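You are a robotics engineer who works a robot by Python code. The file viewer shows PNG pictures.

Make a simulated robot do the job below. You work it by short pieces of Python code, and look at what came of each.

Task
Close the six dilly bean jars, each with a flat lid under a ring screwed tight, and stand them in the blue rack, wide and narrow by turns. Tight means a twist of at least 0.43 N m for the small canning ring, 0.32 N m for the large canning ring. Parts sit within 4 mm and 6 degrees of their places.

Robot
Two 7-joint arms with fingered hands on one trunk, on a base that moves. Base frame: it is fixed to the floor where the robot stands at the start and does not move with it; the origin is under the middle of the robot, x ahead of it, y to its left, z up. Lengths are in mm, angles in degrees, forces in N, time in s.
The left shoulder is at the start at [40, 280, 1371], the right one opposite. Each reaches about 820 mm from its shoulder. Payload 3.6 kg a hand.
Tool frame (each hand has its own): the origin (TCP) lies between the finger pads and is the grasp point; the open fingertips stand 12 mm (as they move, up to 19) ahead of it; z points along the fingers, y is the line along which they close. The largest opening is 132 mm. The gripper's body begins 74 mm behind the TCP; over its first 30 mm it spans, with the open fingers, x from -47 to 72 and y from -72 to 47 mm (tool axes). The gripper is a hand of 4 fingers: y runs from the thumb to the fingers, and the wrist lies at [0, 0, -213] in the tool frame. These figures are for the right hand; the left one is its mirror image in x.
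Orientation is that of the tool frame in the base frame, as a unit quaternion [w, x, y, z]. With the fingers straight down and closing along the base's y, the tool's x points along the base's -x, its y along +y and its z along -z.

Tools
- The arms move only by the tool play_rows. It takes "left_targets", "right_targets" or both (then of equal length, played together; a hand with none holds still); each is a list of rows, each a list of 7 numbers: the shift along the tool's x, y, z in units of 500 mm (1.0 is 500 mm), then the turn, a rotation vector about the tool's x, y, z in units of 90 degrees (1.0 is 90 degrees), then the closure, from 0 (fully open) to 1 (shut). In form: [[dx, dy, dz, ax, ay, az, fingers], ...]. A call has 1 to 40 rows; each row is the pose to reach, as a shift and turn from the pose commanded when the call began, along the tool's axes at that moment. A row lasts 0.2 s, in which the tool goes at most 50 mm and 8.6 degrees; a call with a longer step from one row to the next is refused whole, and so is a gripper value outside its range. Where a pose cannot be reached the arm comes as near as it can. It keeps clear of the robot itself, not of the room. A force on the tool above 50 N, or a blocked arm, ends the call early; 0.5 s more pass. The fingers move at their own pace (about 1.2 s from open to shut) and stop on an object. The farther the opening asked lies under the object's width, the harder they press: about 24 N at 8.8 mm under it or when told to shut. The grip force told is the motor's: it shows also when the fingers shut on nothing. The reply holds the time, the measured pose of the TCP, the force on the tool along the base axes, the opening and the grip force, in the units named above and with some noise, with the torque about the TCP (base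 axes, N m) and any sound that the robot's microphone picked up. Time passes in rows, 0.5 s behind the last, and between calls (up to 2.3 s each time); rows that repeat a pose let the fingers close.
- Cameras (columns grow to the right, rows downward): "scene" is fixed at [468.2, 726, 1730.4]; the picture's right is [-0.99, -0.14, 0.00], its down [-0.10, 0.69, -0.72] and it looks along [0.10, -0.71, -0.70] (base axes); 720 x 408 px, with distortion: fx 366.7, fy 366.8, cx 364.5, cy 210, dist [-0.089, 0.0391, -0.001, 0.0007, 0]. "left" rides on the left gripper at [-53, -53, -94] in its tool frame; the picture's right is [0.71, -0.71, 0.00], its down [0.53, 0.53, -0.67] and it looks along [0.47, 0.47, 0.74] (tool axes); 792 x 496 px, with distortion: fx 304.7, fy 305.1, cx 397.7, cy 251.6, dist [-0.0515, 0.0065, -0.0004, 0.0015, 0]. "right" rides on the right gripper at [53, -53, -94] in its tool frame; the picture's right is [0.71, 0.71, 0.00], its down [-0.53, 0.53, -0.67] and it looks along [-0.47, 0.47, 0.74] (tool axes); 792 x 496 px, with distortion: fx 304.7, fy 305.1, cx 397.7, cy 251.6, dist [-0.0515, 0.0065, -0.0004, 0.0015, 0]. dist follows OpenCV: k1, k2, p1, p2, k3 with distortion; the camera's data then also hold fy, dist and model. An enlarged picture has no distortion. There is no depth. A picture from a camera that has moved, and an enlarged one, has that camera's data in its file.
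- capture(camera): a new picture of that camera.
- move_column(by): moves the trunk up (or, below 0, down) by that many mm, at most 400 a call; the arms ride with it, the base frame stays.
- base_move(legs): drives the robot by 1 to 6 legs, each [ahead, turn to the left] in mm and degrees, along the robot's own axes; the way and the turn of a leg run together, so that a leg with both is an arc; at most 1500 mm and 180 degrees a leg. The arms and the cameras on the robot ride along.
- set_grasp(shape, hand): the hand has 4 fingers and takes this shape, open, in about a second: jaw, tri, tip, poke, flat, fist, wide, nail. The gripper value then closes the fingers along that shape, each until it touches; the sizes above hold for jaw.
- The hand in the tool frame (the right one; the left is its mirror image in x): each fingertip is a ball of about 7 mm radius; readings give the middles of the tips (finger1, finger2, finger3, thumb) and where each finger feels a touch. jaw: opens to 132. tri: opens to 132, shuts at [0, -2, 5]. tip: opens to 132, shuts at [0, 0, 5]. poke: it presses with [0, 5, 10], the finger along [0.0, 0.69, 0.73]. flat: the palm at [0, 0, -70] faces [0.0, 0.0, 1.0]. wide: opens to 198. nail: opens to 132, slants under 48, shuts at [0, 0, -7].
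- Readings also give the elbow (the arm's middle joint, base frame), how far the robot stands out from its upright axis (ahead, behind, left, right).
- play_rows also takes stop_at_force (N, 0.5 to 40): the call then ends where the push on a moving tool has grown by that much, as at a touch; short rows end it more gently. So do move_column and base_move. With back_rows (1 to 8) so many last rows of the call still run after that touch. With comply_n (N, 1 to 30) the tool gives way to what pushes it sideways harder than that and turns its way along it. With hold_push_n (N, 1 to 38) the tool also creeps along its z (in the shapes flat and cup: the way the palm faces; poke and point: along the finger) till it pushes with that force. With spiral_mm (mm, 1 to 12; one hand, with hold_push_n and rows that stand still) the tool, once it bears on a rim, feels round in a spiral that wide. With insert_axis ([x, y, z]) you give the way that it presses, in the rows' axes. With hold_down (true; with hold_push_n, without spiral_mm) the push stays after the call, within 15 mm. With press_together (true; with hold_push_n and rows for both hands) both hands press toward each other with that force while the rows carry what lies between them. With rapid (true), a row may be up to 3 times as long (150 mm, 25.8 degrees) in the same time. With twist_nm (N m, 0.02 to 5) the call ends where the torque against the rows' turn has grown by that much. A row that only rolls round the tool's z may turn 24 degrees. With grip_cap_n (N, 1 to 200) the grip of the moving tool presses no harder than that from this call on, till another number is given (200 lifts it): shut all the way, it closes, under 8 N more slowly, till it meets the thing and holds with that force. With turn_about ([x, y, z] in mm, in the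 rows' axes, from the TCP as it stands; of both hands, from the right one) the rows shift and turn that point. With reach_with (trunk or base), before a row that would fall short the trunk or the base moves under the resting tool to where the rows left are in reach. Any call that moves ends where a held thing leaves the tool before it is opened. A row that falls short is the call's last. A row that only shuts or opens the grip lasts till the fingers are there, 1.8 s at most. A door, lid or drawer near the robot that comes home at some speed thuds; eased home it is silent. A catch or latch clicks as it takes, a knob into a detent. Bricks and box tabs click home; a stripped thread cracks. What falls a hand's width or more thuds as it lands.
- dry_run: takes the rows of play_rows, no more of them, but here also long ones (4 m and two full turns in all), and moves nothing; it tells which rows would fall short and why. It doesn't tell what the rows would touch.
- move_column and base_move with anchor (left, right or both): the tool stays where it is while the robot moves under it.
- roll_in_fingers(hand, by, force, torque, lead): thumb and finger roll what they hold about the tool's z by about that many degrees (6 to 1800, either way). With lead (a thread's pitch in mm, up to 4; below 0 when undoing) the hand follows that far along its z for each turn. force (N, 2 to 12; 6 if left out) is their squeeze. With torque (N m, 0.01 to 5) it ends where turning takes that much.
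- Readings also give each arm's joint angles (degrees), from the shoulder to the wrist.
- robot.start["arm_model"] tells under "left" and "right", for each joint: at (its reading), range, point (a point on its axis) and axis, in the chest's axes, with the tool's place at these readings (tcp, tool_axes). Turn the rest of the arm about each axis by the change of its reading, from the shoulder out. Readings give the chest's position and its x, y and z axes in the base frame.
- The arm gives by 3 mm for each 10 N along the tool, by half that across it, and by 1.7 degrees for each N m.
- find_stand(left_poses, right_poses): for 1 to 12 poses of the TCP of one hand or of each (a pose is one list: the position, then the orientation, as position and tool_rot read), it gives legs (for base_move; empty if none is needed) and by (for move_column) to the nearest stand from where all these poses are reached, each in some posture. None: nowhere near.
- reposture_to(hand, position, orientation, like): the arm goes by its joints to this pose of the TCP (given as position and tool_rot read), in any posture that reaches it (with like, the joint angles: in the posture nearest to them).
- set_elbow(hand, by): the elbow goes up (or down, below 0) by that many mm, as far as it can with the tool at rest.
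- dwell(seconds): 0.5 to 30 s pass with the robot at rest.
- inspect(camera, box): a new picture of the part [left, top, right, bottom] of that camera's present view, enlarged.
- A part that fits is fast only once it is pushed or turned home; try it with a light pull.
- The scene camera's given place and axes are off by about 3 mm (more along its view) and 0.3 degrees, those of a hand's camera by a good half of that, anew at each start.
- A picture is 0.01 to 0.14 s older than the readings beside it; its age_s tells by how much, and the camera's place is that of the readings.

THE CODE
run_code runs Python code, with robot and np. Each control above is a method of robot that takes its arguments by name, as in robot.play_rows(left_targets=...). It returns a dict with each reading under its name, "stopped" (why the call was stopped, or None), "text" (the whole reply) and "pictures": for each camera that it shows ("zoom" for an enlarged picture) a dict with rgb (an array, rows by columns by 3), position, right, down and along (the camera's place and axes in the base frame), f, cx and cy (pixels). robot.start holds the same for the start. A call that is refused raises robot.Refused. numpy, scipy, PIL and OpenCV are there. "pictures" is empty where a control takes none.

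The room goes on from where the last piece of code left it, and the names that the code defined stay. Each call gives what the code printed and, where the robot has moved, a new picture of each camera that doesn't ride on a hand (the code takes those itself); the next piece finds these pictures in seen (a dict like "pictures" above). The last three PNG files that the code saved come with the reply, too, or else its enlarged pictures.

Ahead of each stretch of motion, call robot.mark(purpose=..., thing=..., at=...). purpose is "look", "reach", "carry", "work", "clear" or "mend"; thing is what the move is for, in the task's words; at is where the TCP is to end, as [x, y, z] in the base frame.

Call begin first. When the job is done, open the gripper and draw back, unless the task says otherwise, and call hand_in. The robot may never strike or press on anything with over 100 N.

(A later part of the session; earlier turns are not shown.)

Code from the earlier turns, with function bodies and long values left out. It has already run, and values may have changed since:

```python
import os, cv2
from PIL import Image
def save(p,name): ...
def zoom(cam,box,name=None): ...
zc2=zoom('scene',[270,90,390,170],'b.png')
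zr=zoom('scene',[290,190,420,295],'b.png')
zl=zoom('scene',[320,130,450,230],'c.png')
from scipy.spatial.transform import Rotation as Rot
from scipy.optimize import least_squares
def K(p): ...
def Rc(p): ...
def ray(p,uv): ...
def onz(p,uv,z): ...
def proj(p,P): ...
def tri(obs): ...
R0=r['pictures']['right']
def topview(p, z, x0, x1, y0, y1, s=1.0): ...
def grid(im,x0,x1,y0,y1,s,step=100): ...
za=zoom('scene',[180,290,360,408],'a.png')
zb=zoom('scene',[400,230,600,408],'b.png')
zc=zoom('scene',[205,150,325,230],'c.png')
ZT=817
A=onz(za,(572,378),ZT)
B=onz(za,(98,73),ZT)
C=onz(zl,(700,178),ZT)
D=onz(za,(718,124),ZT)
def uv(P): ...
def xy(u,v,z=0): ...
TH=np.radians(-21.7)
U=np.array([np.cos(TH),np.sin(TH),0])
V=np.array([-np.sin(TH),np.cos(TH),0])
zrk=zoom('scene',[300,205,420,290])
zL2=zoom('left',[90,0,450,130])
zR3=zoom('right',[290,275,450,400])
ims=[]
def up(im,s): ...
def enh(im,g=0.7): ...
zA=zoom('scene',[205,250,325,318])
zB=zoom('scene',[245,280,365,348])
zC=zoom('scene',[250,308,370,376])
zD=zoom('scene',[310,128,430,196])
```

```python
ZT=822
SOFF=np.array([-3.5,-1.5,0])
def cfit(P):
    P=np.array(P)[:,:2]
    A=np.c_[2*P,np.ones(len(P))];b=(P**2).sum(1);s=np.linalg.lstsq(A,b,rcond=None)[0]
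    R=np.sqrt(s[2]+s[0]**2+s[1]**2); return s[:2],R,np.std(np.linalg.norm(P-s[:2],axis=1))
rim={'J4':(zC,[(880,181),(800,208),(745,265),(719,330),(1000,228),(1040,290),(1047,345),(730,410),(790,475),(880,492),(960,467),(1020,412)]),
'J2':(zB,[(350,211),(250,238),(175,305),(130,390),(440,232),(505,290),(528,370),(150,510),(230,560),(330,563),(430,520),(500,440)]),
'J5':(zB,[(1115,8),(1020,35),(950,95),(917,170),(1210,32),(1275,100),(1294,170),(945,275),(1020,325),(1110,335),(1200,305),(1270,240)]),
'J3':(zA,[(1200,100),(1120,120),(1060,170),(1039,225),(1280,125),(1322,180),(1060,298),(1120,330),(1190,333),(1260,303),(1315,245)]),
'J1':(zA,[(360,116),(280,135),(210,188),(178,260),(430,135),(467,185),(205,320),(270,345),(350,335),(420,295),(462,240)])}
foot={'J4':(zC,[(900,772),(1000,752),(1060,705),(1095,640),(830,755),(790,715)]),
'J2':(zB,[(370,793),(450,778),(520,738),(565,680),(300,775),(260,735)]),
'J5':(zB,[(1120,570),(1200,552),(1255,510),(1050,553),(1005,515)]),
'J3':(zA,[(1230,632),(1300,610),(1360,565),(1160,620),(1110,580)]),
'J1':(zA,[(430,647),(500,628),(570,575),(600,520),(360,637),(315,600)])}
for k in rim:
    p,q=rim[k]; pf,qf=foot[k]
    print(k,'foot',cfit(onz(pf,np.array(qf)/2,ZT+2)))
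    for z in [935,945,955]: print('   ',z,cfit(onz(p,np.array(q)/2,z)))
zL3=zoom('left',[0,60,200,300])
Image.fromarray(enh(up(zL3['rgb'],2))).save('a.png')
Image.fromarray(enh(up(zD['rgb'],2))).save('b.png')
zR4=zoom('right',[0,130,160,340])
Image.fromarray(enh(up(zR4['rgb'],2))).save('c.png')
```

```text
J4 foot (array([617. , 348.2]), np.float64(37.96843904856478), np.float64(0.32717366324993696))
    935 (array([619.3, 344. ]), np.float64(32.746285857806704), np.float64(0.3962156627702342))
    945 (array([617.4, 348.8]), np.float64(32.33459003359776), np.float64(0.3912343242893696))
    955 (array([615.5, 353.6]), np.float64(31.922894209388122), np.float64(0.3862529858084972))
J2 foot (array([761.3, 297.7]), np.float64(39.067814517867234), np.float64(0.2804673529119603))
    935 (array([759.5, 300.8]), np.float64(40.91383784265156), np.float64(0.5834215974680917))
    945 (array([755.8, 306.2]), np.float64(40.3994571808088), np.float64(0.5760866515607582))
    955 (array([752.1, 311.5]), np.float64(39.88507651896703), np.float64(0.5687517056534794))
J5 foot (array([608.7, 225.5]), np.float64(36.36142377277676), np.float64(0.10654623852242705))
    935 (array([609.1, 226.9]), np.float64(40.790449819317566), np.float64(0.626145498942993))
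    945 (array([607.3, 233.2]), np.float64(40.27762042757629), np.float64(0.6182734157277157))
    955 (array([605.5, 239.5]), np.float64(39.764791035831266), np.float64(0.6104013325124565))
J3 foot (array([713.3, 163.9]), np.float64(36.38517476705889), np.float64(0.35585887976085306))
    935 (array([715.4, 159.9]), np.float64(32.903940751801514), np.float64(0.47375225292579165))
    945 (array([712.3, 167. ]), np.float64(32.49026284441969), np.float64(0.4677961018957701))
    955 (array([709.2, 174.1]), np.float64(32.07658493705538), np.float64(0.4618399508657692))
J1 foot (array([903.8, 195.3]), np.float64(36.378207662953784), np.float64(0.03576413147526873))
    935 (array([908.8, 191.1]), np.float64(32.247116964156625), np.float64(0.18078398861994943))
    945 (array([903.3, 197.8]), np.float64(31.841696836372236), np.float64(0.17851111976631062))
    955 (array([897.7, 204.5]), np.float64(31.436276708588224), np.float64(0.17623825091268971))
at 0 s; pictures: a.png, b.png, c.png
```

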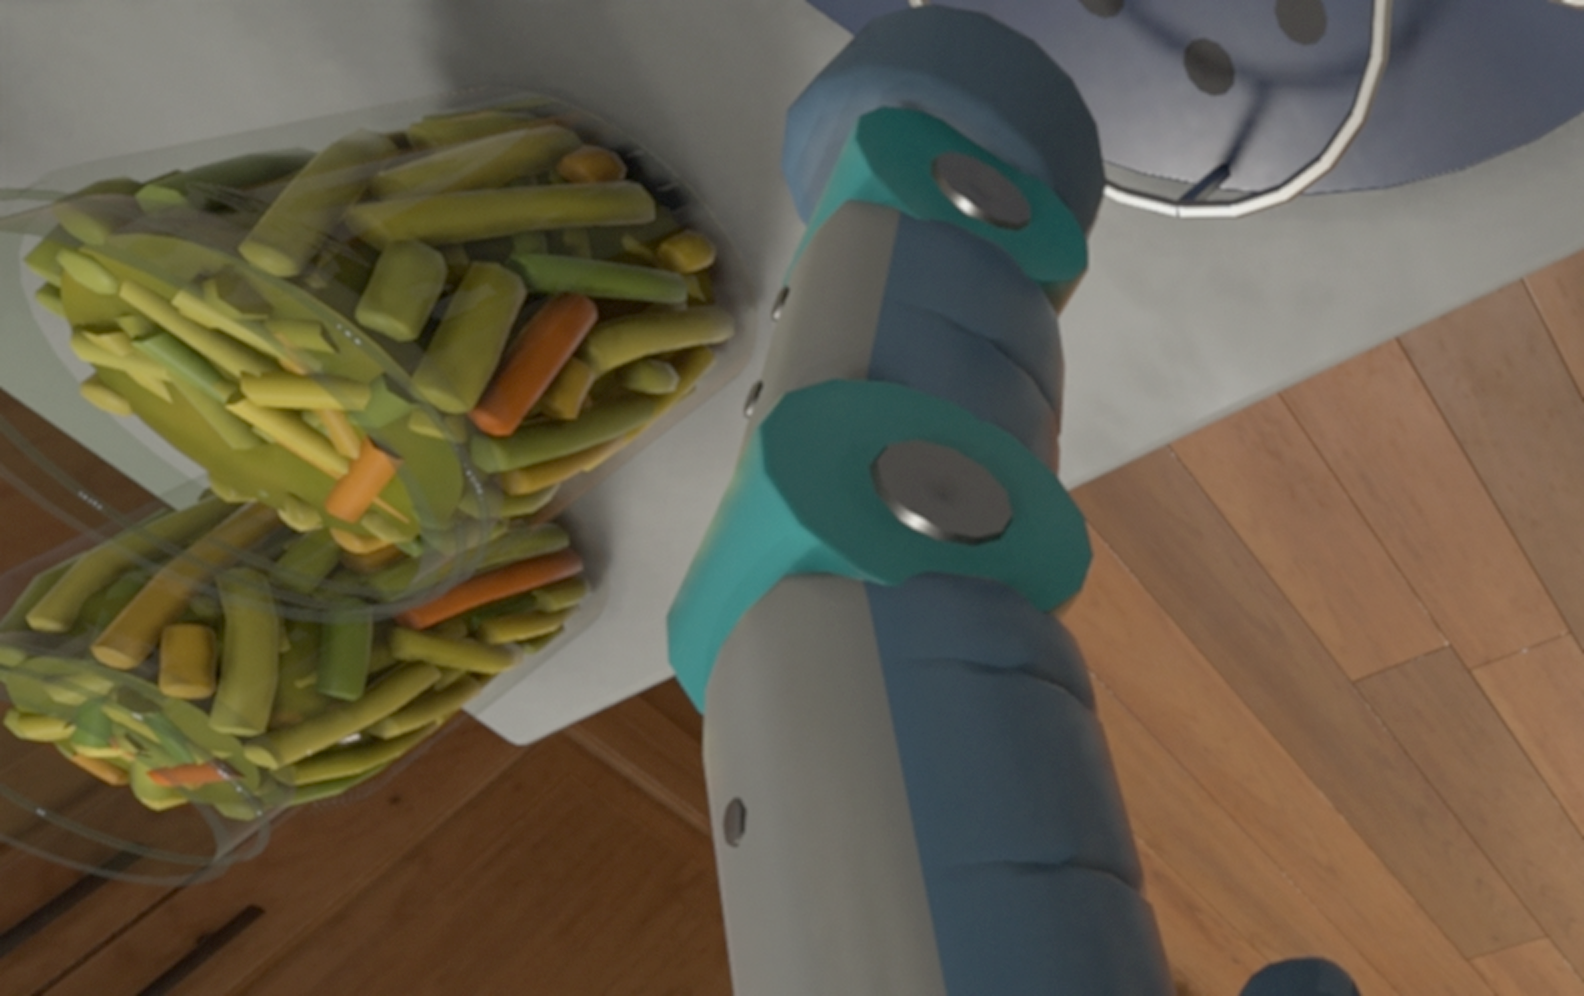

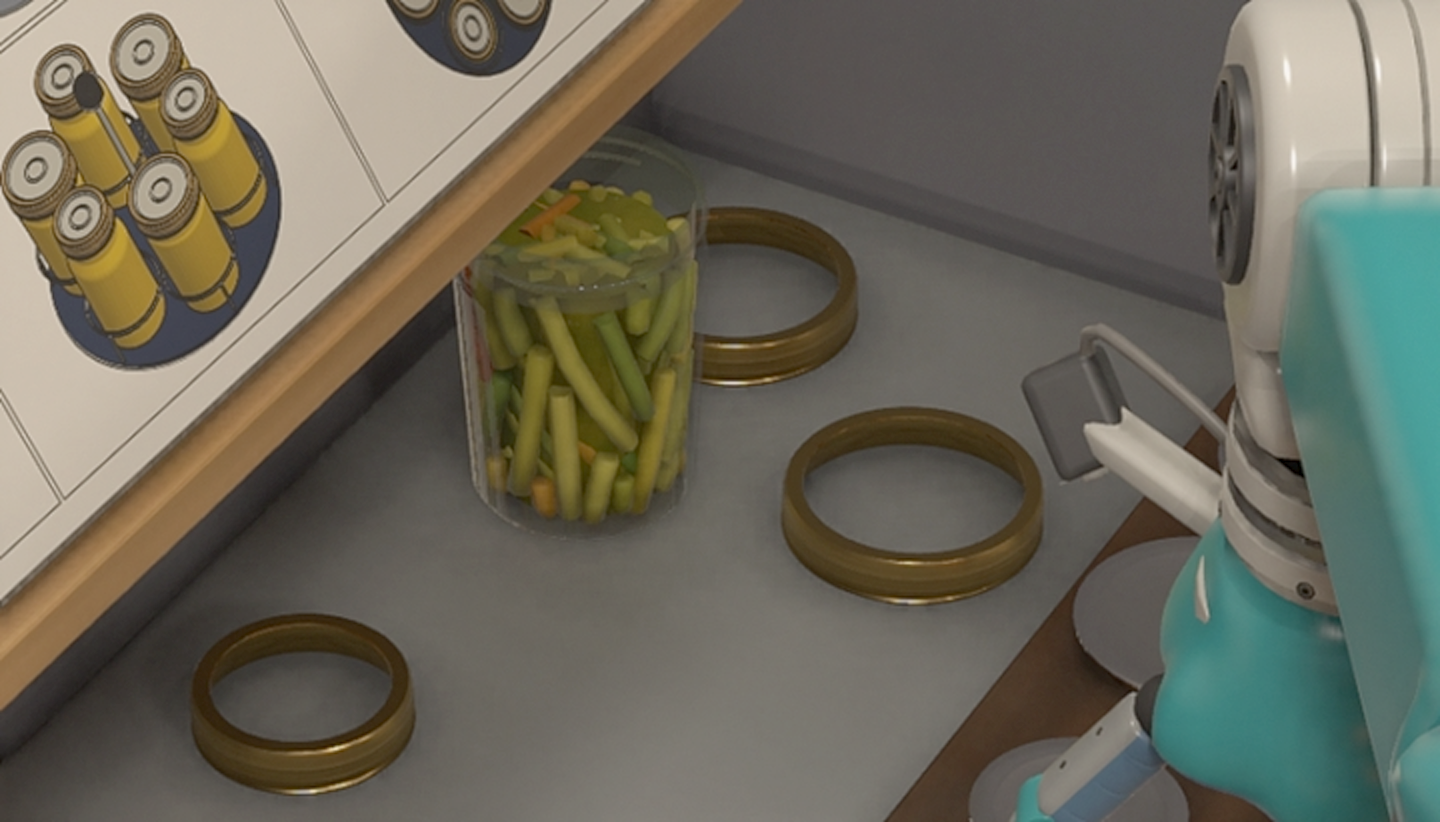

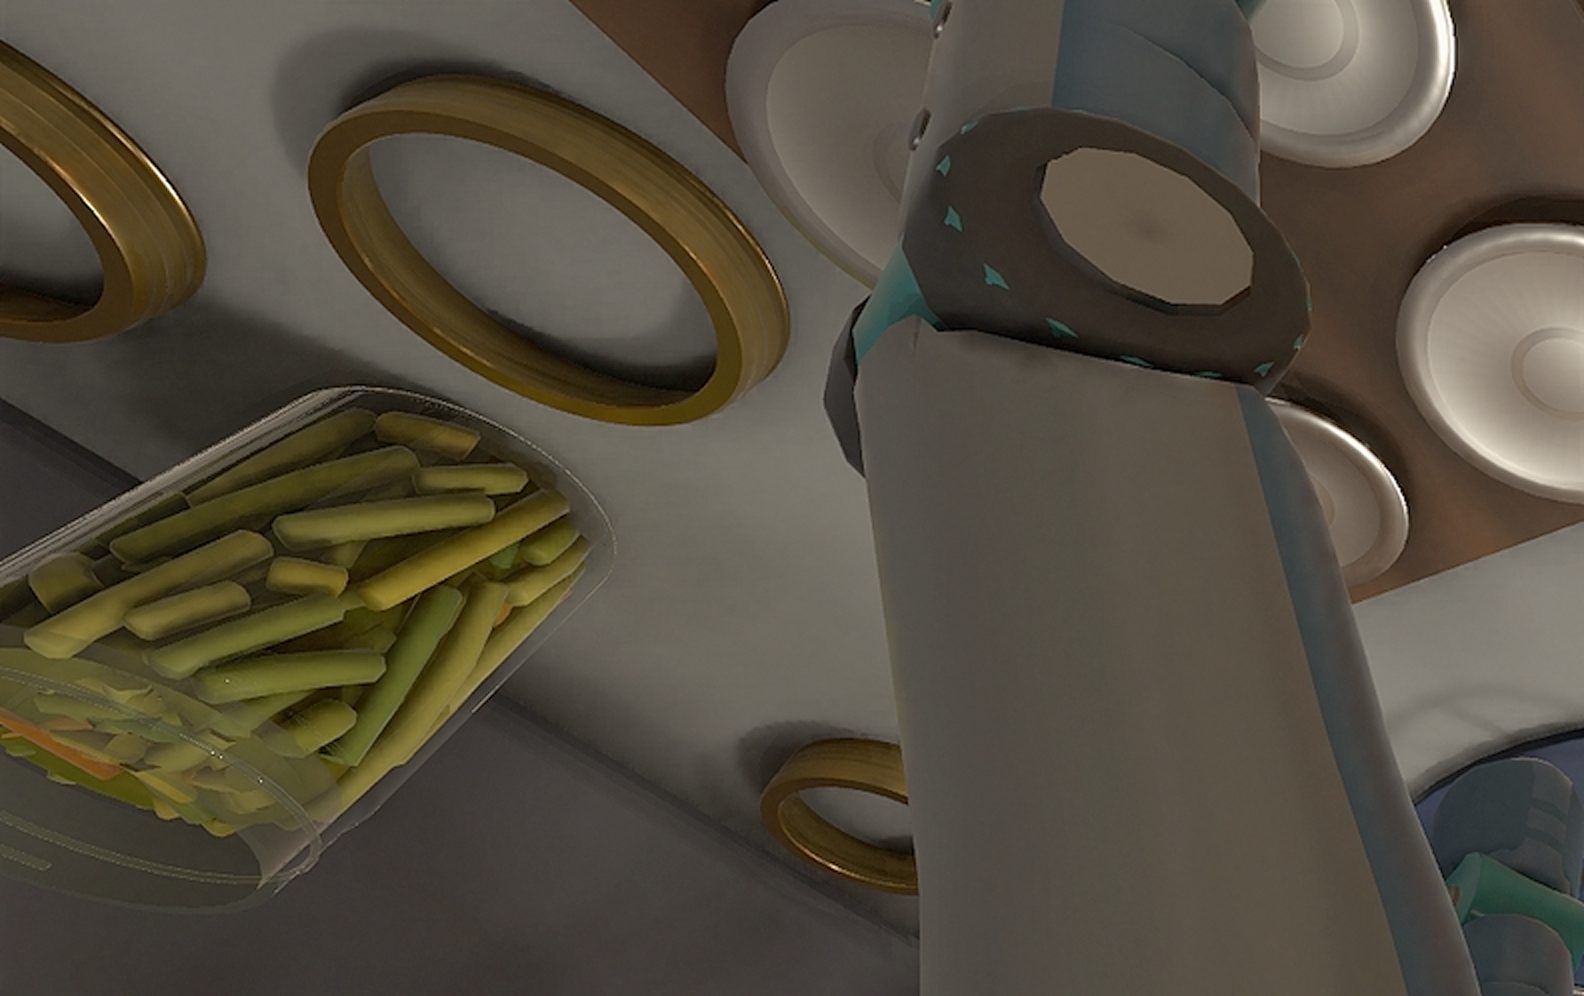

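```python
def jointfit(obs,x0,fix={}):
    # obs: list of (pic, pts, offset); x=[x,y,z,R]
    def res(x):
        x=x.copy()
        for i,v in fix.items(): x[i]=v
        out=[]
        for p,q,off in obs:
            P=np.atleast_2d(onz(p,q,x[2]-off[2]))+off
            out+=list(np.linalg.norm(P[:,:2]-x[:2],axis=1)-x[3])
        return out
    s=least_squares(res,np.array(x0,float)); x=s.x
    for i,v in fix.items(): x[i]=v
    return x,np.std(s.fun)
O=np.zeros(3); H=lambda q:np.array(q)/2
print('J5',jointfit([(zB,H(rim['J5'][1]),SOFF),(zL3,H([(0,478),(100,552),(200,598),(300,618),(380,615),(440,590),(465,540)]),O)],[607,230,935,40]))
print('J4',jointfit([(zC,H(rim['J4'][1]),SOFF),(zL3,H([(0,835),(60,865),(130,882),(190,880),(220,858)]),O)],[607,350,945,32]))
j6s=H([(620,127),(670,145),(700,180),(690,230),(640,262),(580,272),(520,262)])
j6r=H([(0,878),(80,900),(160,912),(230,905),(262,880),(245,845),(180,790),(90,745),(0,715)])
print('J6',jointfit([(zD,j6s,SOFF),(zR4,j6r,O)],[650,-460,935,40]))
print('J6 foot',cfit(onz(zD,H([(475,490),(520,527),(580,538),(640,528),(685,495)]),ZT+2)+SOFF),cfit(onz(zR4,H([(360,387),(440,402),(520,440),(590,490),(615,545)]),ZT+2)))
# ring r5: inner edge of the top flange
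r5s=H([(912,422),(850,436),(806,475),(830,527),(912,552),(990,533),(1022,490),(985,442)])
r5r=H([(345,175),(370,142),(430,133),(520,157),(620,218),(700,305),(718,360),(700,395),(650,405),(560,390),(440,325),(365,240)])
print('r5 inner',jointfit([(zD,r5s,SOFF),(zR4,r5r,O)],[545,-445,838,38]))
print('r5 outer top',jointfit([(zD,H([(912,406),(840,420),(790,462),(985,422),(1035,465)]),SOFF),(zR4,H([(308,180),(330,255),(420,340),(540,405),(650,426),(710,418)]),O)],[545,-445,838,44]))
print('r5 outer bottom',jointfit([(zD,H([(790,548),(840,588),(912,604),(980,592),(1035,550)]),SOFF),(zR4,H([(400,84),(460,75),(560,100),(670,165),(760,255),(790,320)]),O)],[545,-445,822,44]))
```

```text
J5 (array([605.8, 226. , 936.1,  40.8]), np.float64(1.3131593807092719))
J4 (array([614.5, 346.9, 944.4,  32.1]), np.float64(1.037720750093529))
J6 (array([ 655.3, -443. ,  938.8,   40. ]), np.float64(3.0661870829803344))
J6 foot (array([ 655.1, -447.3]), np.float64(37.79525589797295), np.float64(0.06641062980642756)) (array([ 657. , -445.7]), np.float64(36.673451189350764), np.float64(0.6058180865677758))
r5 inner (array([ 542.6, -438.7,  836.1,   36. ]), np.float64(1.2876024585221661))
r5 outer top (array([ 542.6, -438.4,  838.3,   41.9]), np.float64(1.1678160214897466))
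r5 outer bottom (array([ 542.9, -438.6,  822.5,   44.7]), np.float64(0.914282351670562))
at 0 s; pictures: none, as the robot has not moved
```

```python
q1=zoom('right',[255,155,385,250]); q2=zoom('scene',[370,165,450,225]); q3=zoom('right',[20,0,240,135])
Image.fromarray(enh(up(q1['rgb'],1.6))).save('a.png');Image.fromarray(enh(up(q2['rgb'],2))).save('b.png');Image.fromarray(enh(up(q3['rgb'],1.6))).save('c.png')
```

```text
at 0 s; pictures: a.png, b.png, c.png
```

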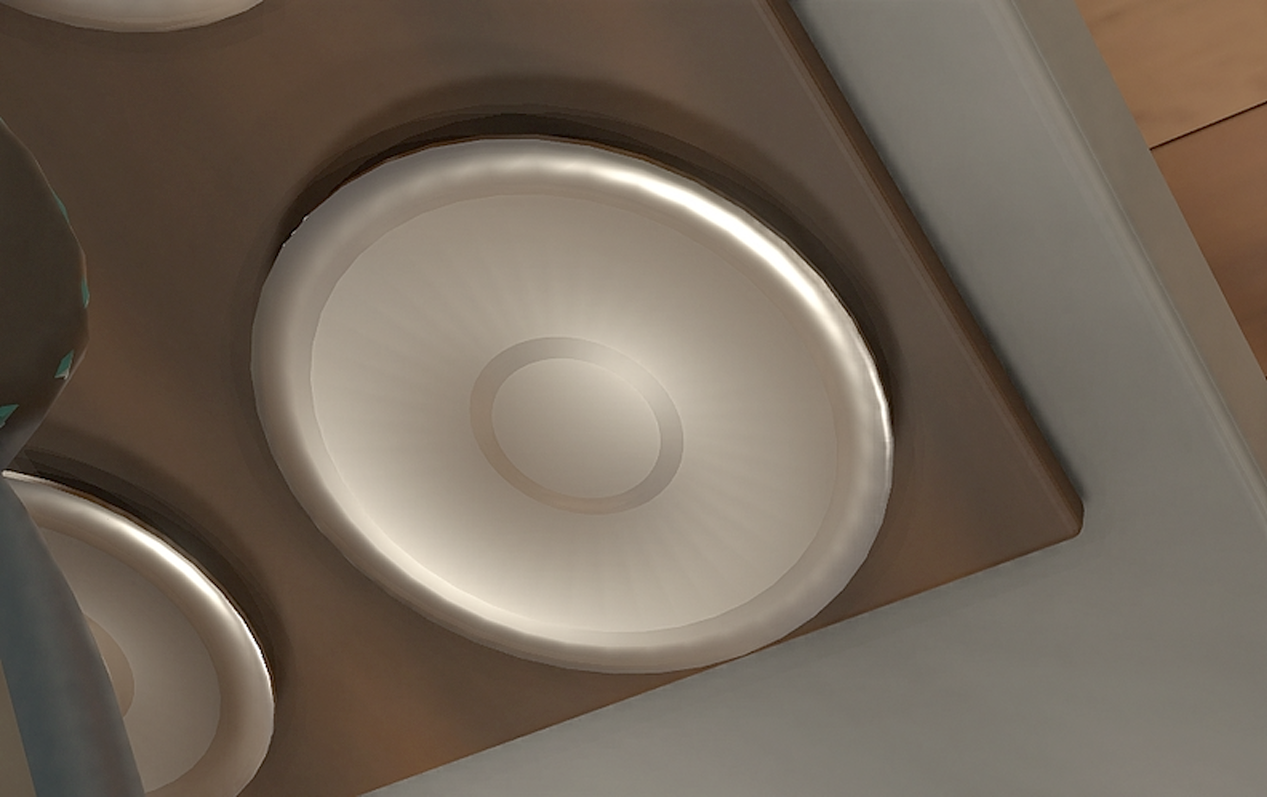

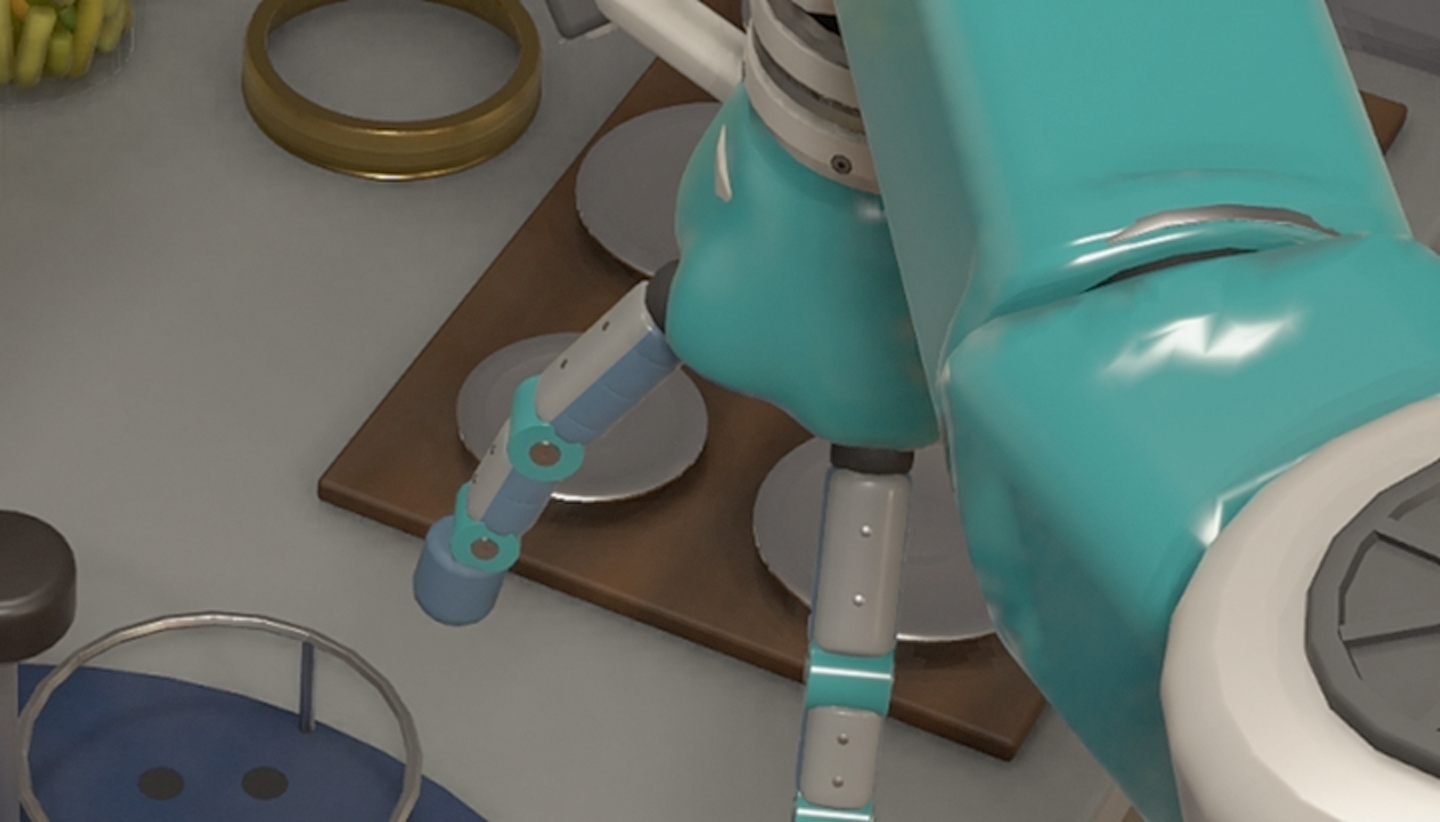

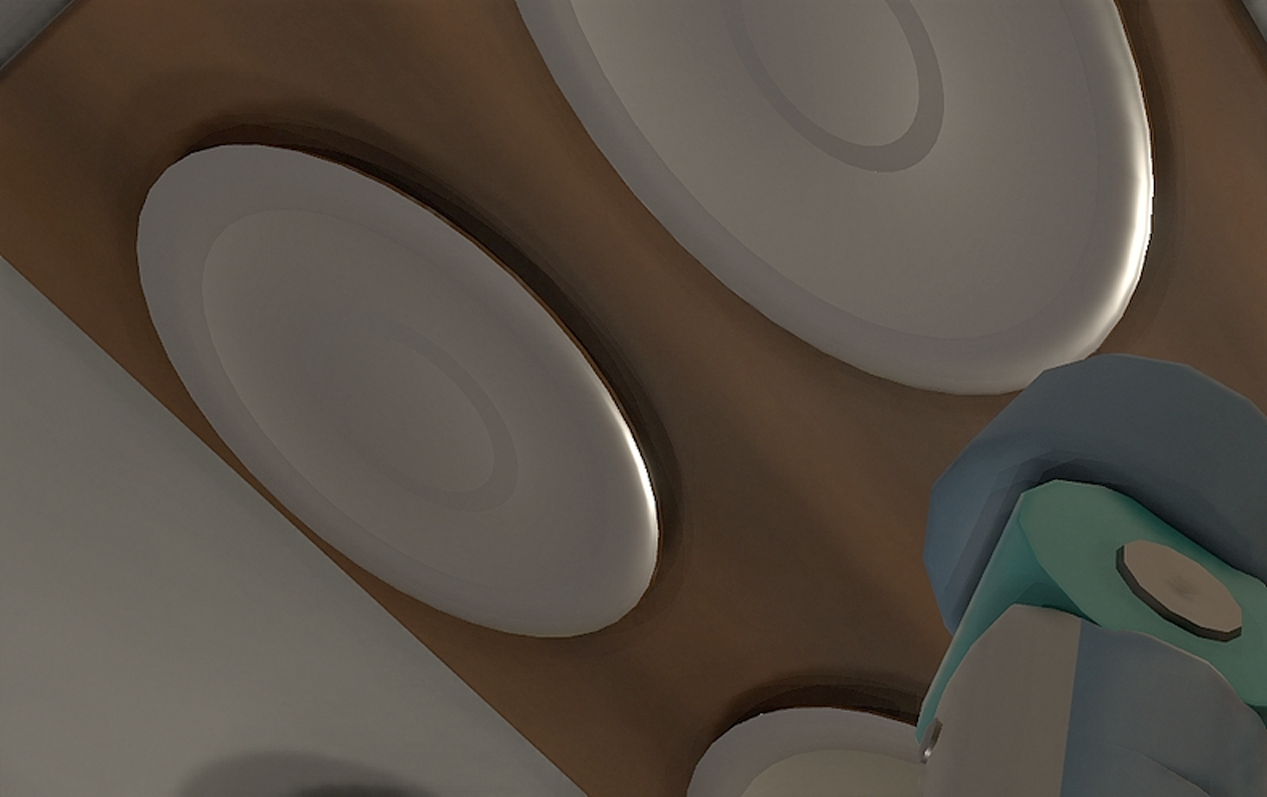

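```python
G=lambda q:np.array(q)/1.6
la_r=G([(252,345),(280,255),(350,180),(450,142),(540,137),(650,165),(770,240),(860,345),(891,440),(875,530),(810,615),(720,662),(620,672),(500,650),(380,585),(290,480)])
la_s=H([(754,525),(765,480),(800,447),(775,575),(805,605),(900,638),(950,640),(995,634)])
print('lid A',jointfit([(q1,la_r,O),(q2,la_s,SOFF)],[400,-230,835,42]))
lb_r=G([(5,470),(100,500),(200,575),(260,650),(274,705),(262,760),(235,795)])
lb_s=H([(457,410),(475,368),(520,342),(580,333),(695,380),(707,425),(685,470),(640,492),(590,501),(470,455)])
print('lid B',jointfit([(q1,lb_r,O),(q2,lb_s,SOFF)],[480,-260,835,34]))
def shifted(p,off): 
    d=dict(p); d['position']=np.array(p['position'])+off; return d
print('board corner top',tri([(q1,G((1080,533))),(shifted(q2,SOFF),H((1010,745)))]))
print('board corner bottom',tri([(q1,G((1084,500))),(shifted(q2,SOFF),H((1010,760)))]))
for z in [826,830,834,838]:
    print(z,cfit(onz(q1,la_r,z)),cfit(onz(q2,la_s,z)+SOFF),cfit(onz(q1,lb_r,z)),cfit(onz(q2,lb_s,z)+SOFF))
im=topview(R0,833,150,720,-620,-130,2.0); Image.fromarray(enh(grid(im,150,720,-620,-130,2.0,50))).save('a.png')
```

```text
lid A (array([ 387. , -248.3,  838.7,   41.7]), np.float64(0.35964156021250837))
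lid B (array([ 475.9, -280.5,  838.9,   33.5]), np.float64(0.49898570019443045))
board corner top (array([ 359.5, -184.1,  826.7]), array([0.4, 0.4]))
board corner bottom (array([ 358.6, -184.9,  820.4]), array([0.6, 0.6]))
826 (array([ 396.1, -245.5]), np.float64(43.63001906683704), np.float64(0.3437931937963847)) (array([ 385.7, -261.9]), np.float64(42.25321756571597), np.float64(0.3157223875181537)) (array([ 490.4, -279.9]), np.float64(36.17239294946144), np.float64(0.3257934893078945)) (array([ 475.9, -295. ]), np.float64(34.10892424607502), np.float64(0.5001632852211998))
830 (array([ 393.3, -246.4]), np.float64(43.043002328633854), np.float64(0.3391676546938713)) (array([ 386.1, -257.6]), np.float64(42.066339115626526), np.float64(0.3143260036724046)) (array([ 486.3, -280.3]), np.float64(35.68571426867583), np.float64(0.32141012584596323)) (array([ 475.9, -290.5]), np.float64(33.95806655370403), np.float64(0.49795115215960695))
834 (array([ 390.5, -247.3]), np.float64(42.45598559043207), np.float64(0.3345421155913552)) (array([ 386.4, -253.2]), np.float64(41.87946066553282), np.float64(0.3129296198266907)) (array([ 482.2, -280.8]), np.float64(35.199035587888645), np.float64(0.3170267623840121)) (array([ 475.8, -286. ]), np.float64(33.80720886132728), np.float64(0.49573901909793255))
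838 (array([ 387.7, -248.2]), np.float64(41.868968852230644), np.float64(0.32991657648885786)) (array([ 386.8, -248.8]), np.float64(41.6925822154436), np.float64(0.31153323598096916)) (array([ 478.2, -281.2]), np.float64(34.71235690709917), np.float64(0.31264339892210696)) (array([ 475.8, -281.5]), np.float64(33.65635116894881), np.float64(0.4935268860363401))
at 0 s; pictures: a.png
```

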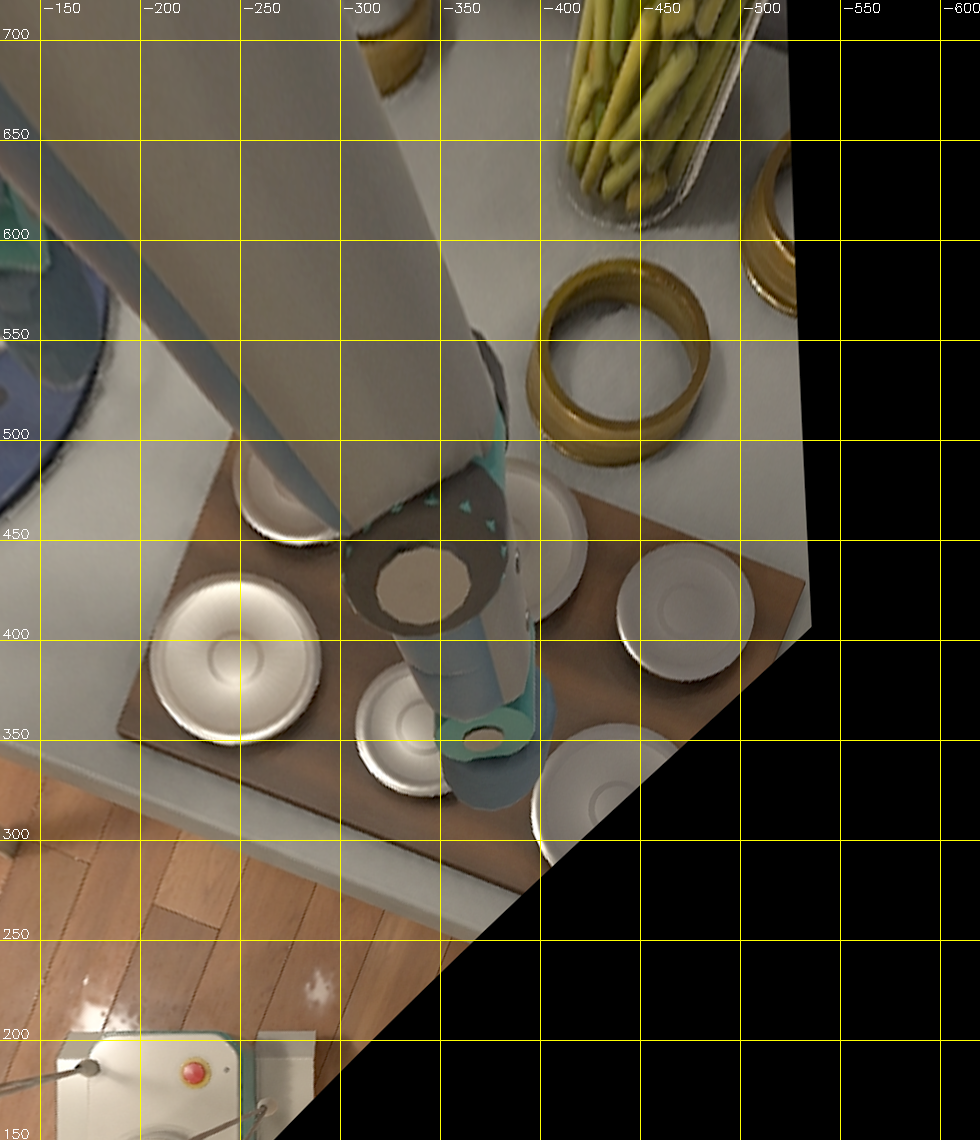

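```python
ZT=820.5
def sc(p,q,z): return uv(onz(p,q,z)+SOFF)
def onu(p,q,u,off=SOFF):
    v=ray(p,q)[0];o=np.array(p['position'])+off; return uv(o+v*((u-o@U)/(v@U)))
print('corners',sc(za,(572,378),ZT),sc(za,(98,73),ZT),sc(zl,(700,178),ZT),sc(zD,(325,63),ZT))
print('baseboard foot',sc(za,(398,281),0),sc(za,(308,408),0))
print('right baseboard',sc(zb,(262,148),0),sc(zb,(150,103),0),sc(zb,(652,320),0))
for u in [860,870,880]:
    P=onu(zc,(122,173),u); print(u,'shelf back-left top',P,'bottom',onu(zc,(124,193),u),'front-left',sc(zc,(441,313),P[2]),'front right',sc(zc2,(574,175),P[2]),'bracket',onu(zc,(212,263),u))
for z in [990,1000,1010,1020,1030]: print(z,'knob top',onz(zr,(369,61),z)+SOFF, onz(zr,(391,62),z)+SOFF)
q4=zoom('right',[0,330,260,496]); Image.fromarray(enh(up(q4['rgb'],1.5),0.5)).save('a.png')
q5=zoom('scene',[325,80,445,148]); Image.fromarray(enh(up(q5['rgb'],2),0.6)).save('b.png')
q6=zoom('scene',[400,0,720,260]); Image.fromarray(enh(up(q6['rgb'],2),0.8)).save('c.png')
```

```text
corners [374.6 630.8 820.5] [856.5 630.2 820.5] [ 375.4 -358.5  820.5] [ 860.8 -371.4  820.5]
baseboard foot [849.1 453.7   0. ] [846.7 641.    0. ]
right baseboard [ 254.7 -370.4    0. ] [ 552.5 -355.6    0. ] [-597.8 -376.4    0. ]
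860 shelf back-left top [ 860.   401.  1118.3] bottom [ 860.   403.9 1106.9] front-left [ 651.9  400.6 1118.3] front right [ 653.4  -58.7 1118.3] bracket [ 860.   367.5 1028.6]
870 shelf back-left top [ 870.   394.6 1109.5] bottom [ 870.   397.5 1098. ] front-left [ 658.9  394.2 1109.5] front right [ 660.5  -71.7 1109.5] bracket [ 870.   360.7 1018.5]
880 shelf back-left top [ 880.   388.2 1100.7] bottom [ 880.   391.2 1089. ] front-left [ 665.9  387.9 1100.7] front right [ 667.5  -84.7 1100.7] bracket [ 880.   353.8 1008.4]
990 knob top [595.6 -46.5 990. ] [579.  -47.8 990. ]
1000 knob top [ 593.8  -36.1 1000. ] [ 577.5  -37.3 1000. ]
1010 knob top [ 592.1  -25.7 1010. ] [ 575.9  -26.9 1010. ]
1020 knob top [ 590.3  -15.3 1020. ] [ 574.4  -16.5 1020. ]
1030 knob top [ 588.5   -4.9 1030. ] [ 572.8   -6.  1030. ]
at 0 s; pictures: a.png, b.png, c.png
```

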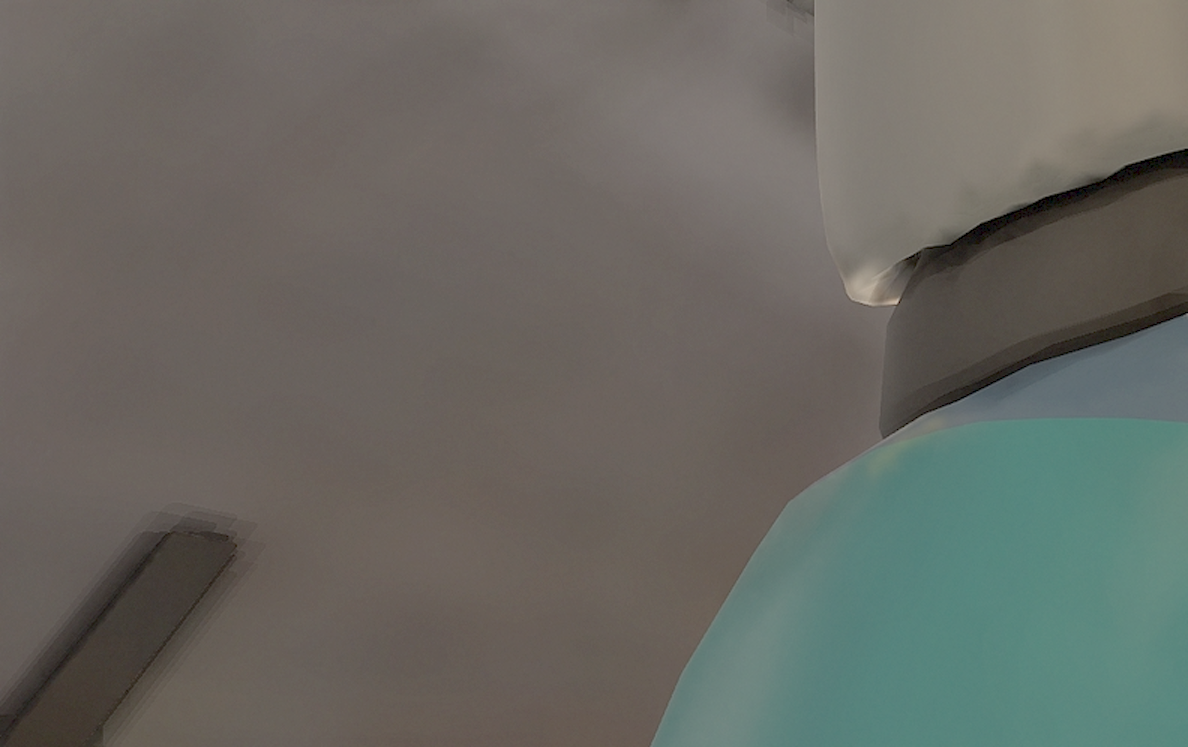

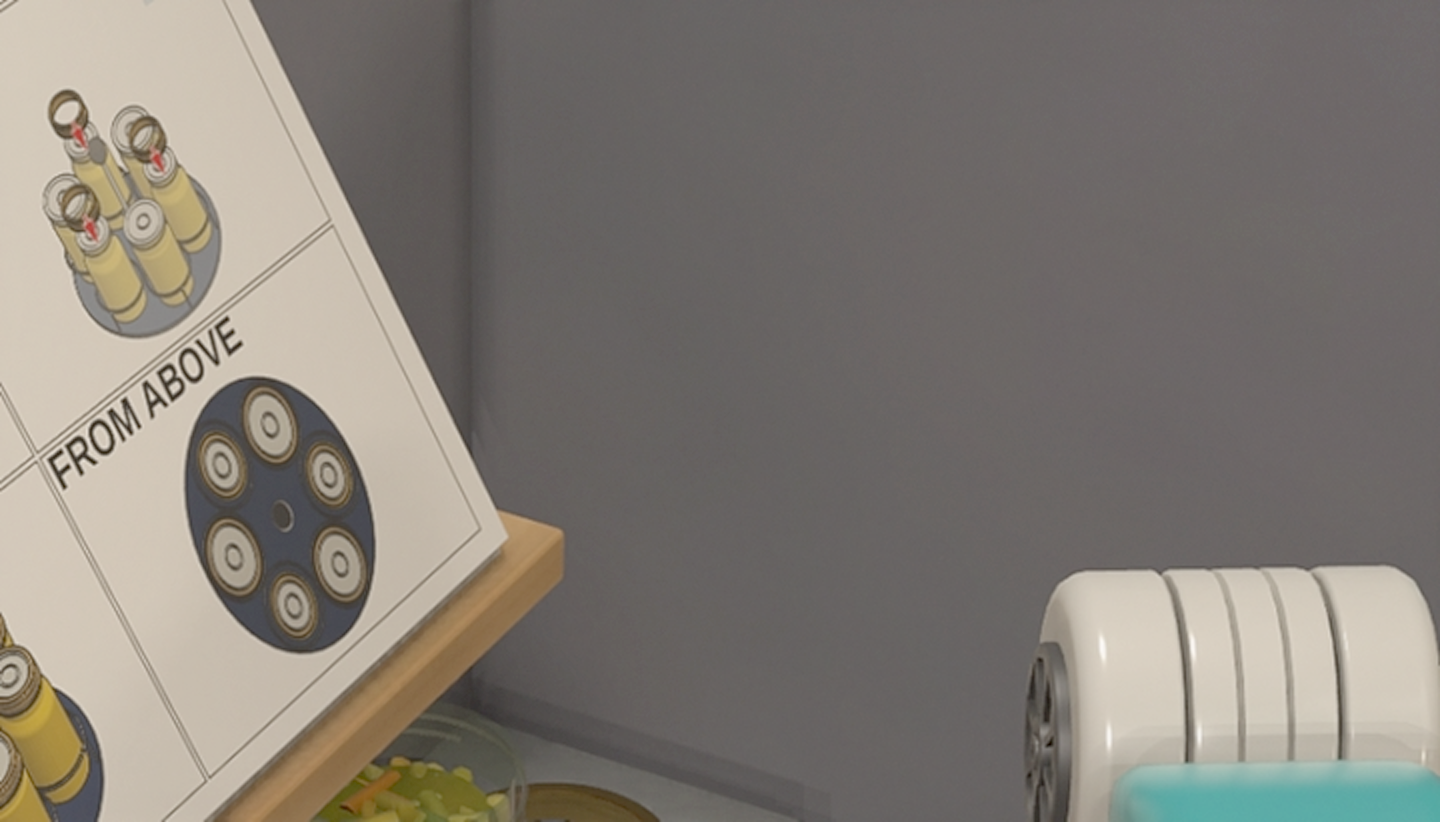

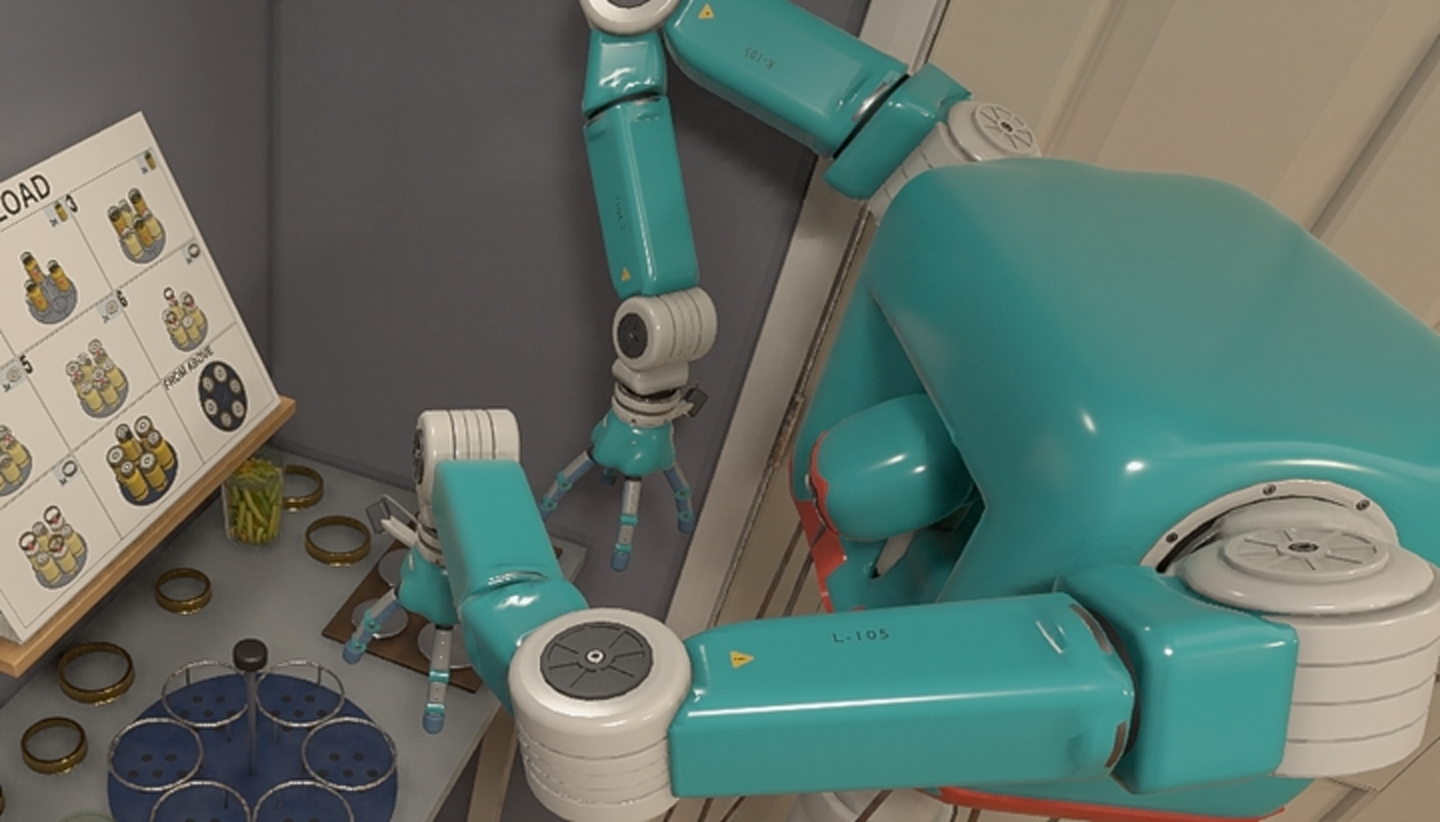

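```python
print('right bracket',onu(q4,np.array((200,535))/1.5,862,O),onu(q4,np.array((236,548))/1.5,855,O))
print('left bracket',onu(zc,(212,263),858))
zw=zoom('scene',[440,70,530,190]); zw2=zoom('scene',[375,115,465,240])
def q2R(q): return Rot.from_quat([q[1],q[2],q[3],q[0]]).as_matrix()
def R2q(R): q=Rot.from_matrix(R).as_quat(); return [q[3],q[0],q[1],q[2]]
def drawpts(im,p,P,col,s=2,closed=False,off=SOFF):
    w=proj(p,np.array(P)-off)*s+(s-1)/2
    cv2.polylines(im,[np.round(w*8).astype(np.int32)],closed,col,1,cv2.LINE_AA,3)
def circ(c,r,a=np.array([1,0,0]),b=np.array([0,1,0]),n=60):
    t=np.linspace(0,2*np.pi,n); return np.array(c)+r*(np.outer(np.cos(t),a)+np.outer(np.sin(t),b))
st=robot.start
for p,h,fn in [(zw,'right','a.png'),(zw2,'left','b.png')]:
    im=enh(up(p['rgb'],2.4)); T=np.array(st[h+'_position']); R=q2R(st[h+'_tool_rot'])
    for zz,r_ in [(-90,44),(-130,30),(-160,30)]: drawpts(im,p,circ(T+R@[0,0,zz],r_),(255,0,0),2.4)
    ax=np.array(st['arm_model'][h]['axis'][5]); W=T+R@[0,0,-213]; b=np.cross(ax,[0,0,1.])
    for k in (-35,35): drawpts(im,p,circ(W+k*ax,35,b,np.array([0,0,1.])),(255,255,0),2.4)
    for t in st[h+'_fingertips']: drawpts(im,p,circ(T+R@np.array(t),7,p['right'],p['down']),(255,0,255),2.4)
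    cpos=T+R@np.array([53 if h=='right' else -53,-53,-94]); drawpts(im,p,circ(cpos,10,p['right'],p['down']),(0,255,0),2.4)
    Image.fromarray(im).save(fn)
d=robot.dry_run(left_targets=[[-0.3,0.2,0.1,0,0,0,0]]); print(d)
```

```text
right bracket [ 862.   -16.9 1030.9] [ 855.    -9.7 1033.2]
left bracket [ 858.   368.9 1030.6]
{'stopped': None, 'text': 'every row is in reach\nleft fingertips at the last pose, as now bent (base frame): [[642.0, 106.0, 998.0], [569.0, 179.0, 998.0], [496.0, 106.0, 998.0], [569.0, 33.0, 998.0]]', 'every row is in reach': '', 'left fingertips at the last pose, as now bent (base frame)': [[642.0, 106.0, 998.0], [569.0, 179.0, 998.0], [496.0, 106.0, 998.0], [569.0, 33.0, 998.0]], 'pictures': {}}
at 0 s; pictures: scene, a.png, b.png
```

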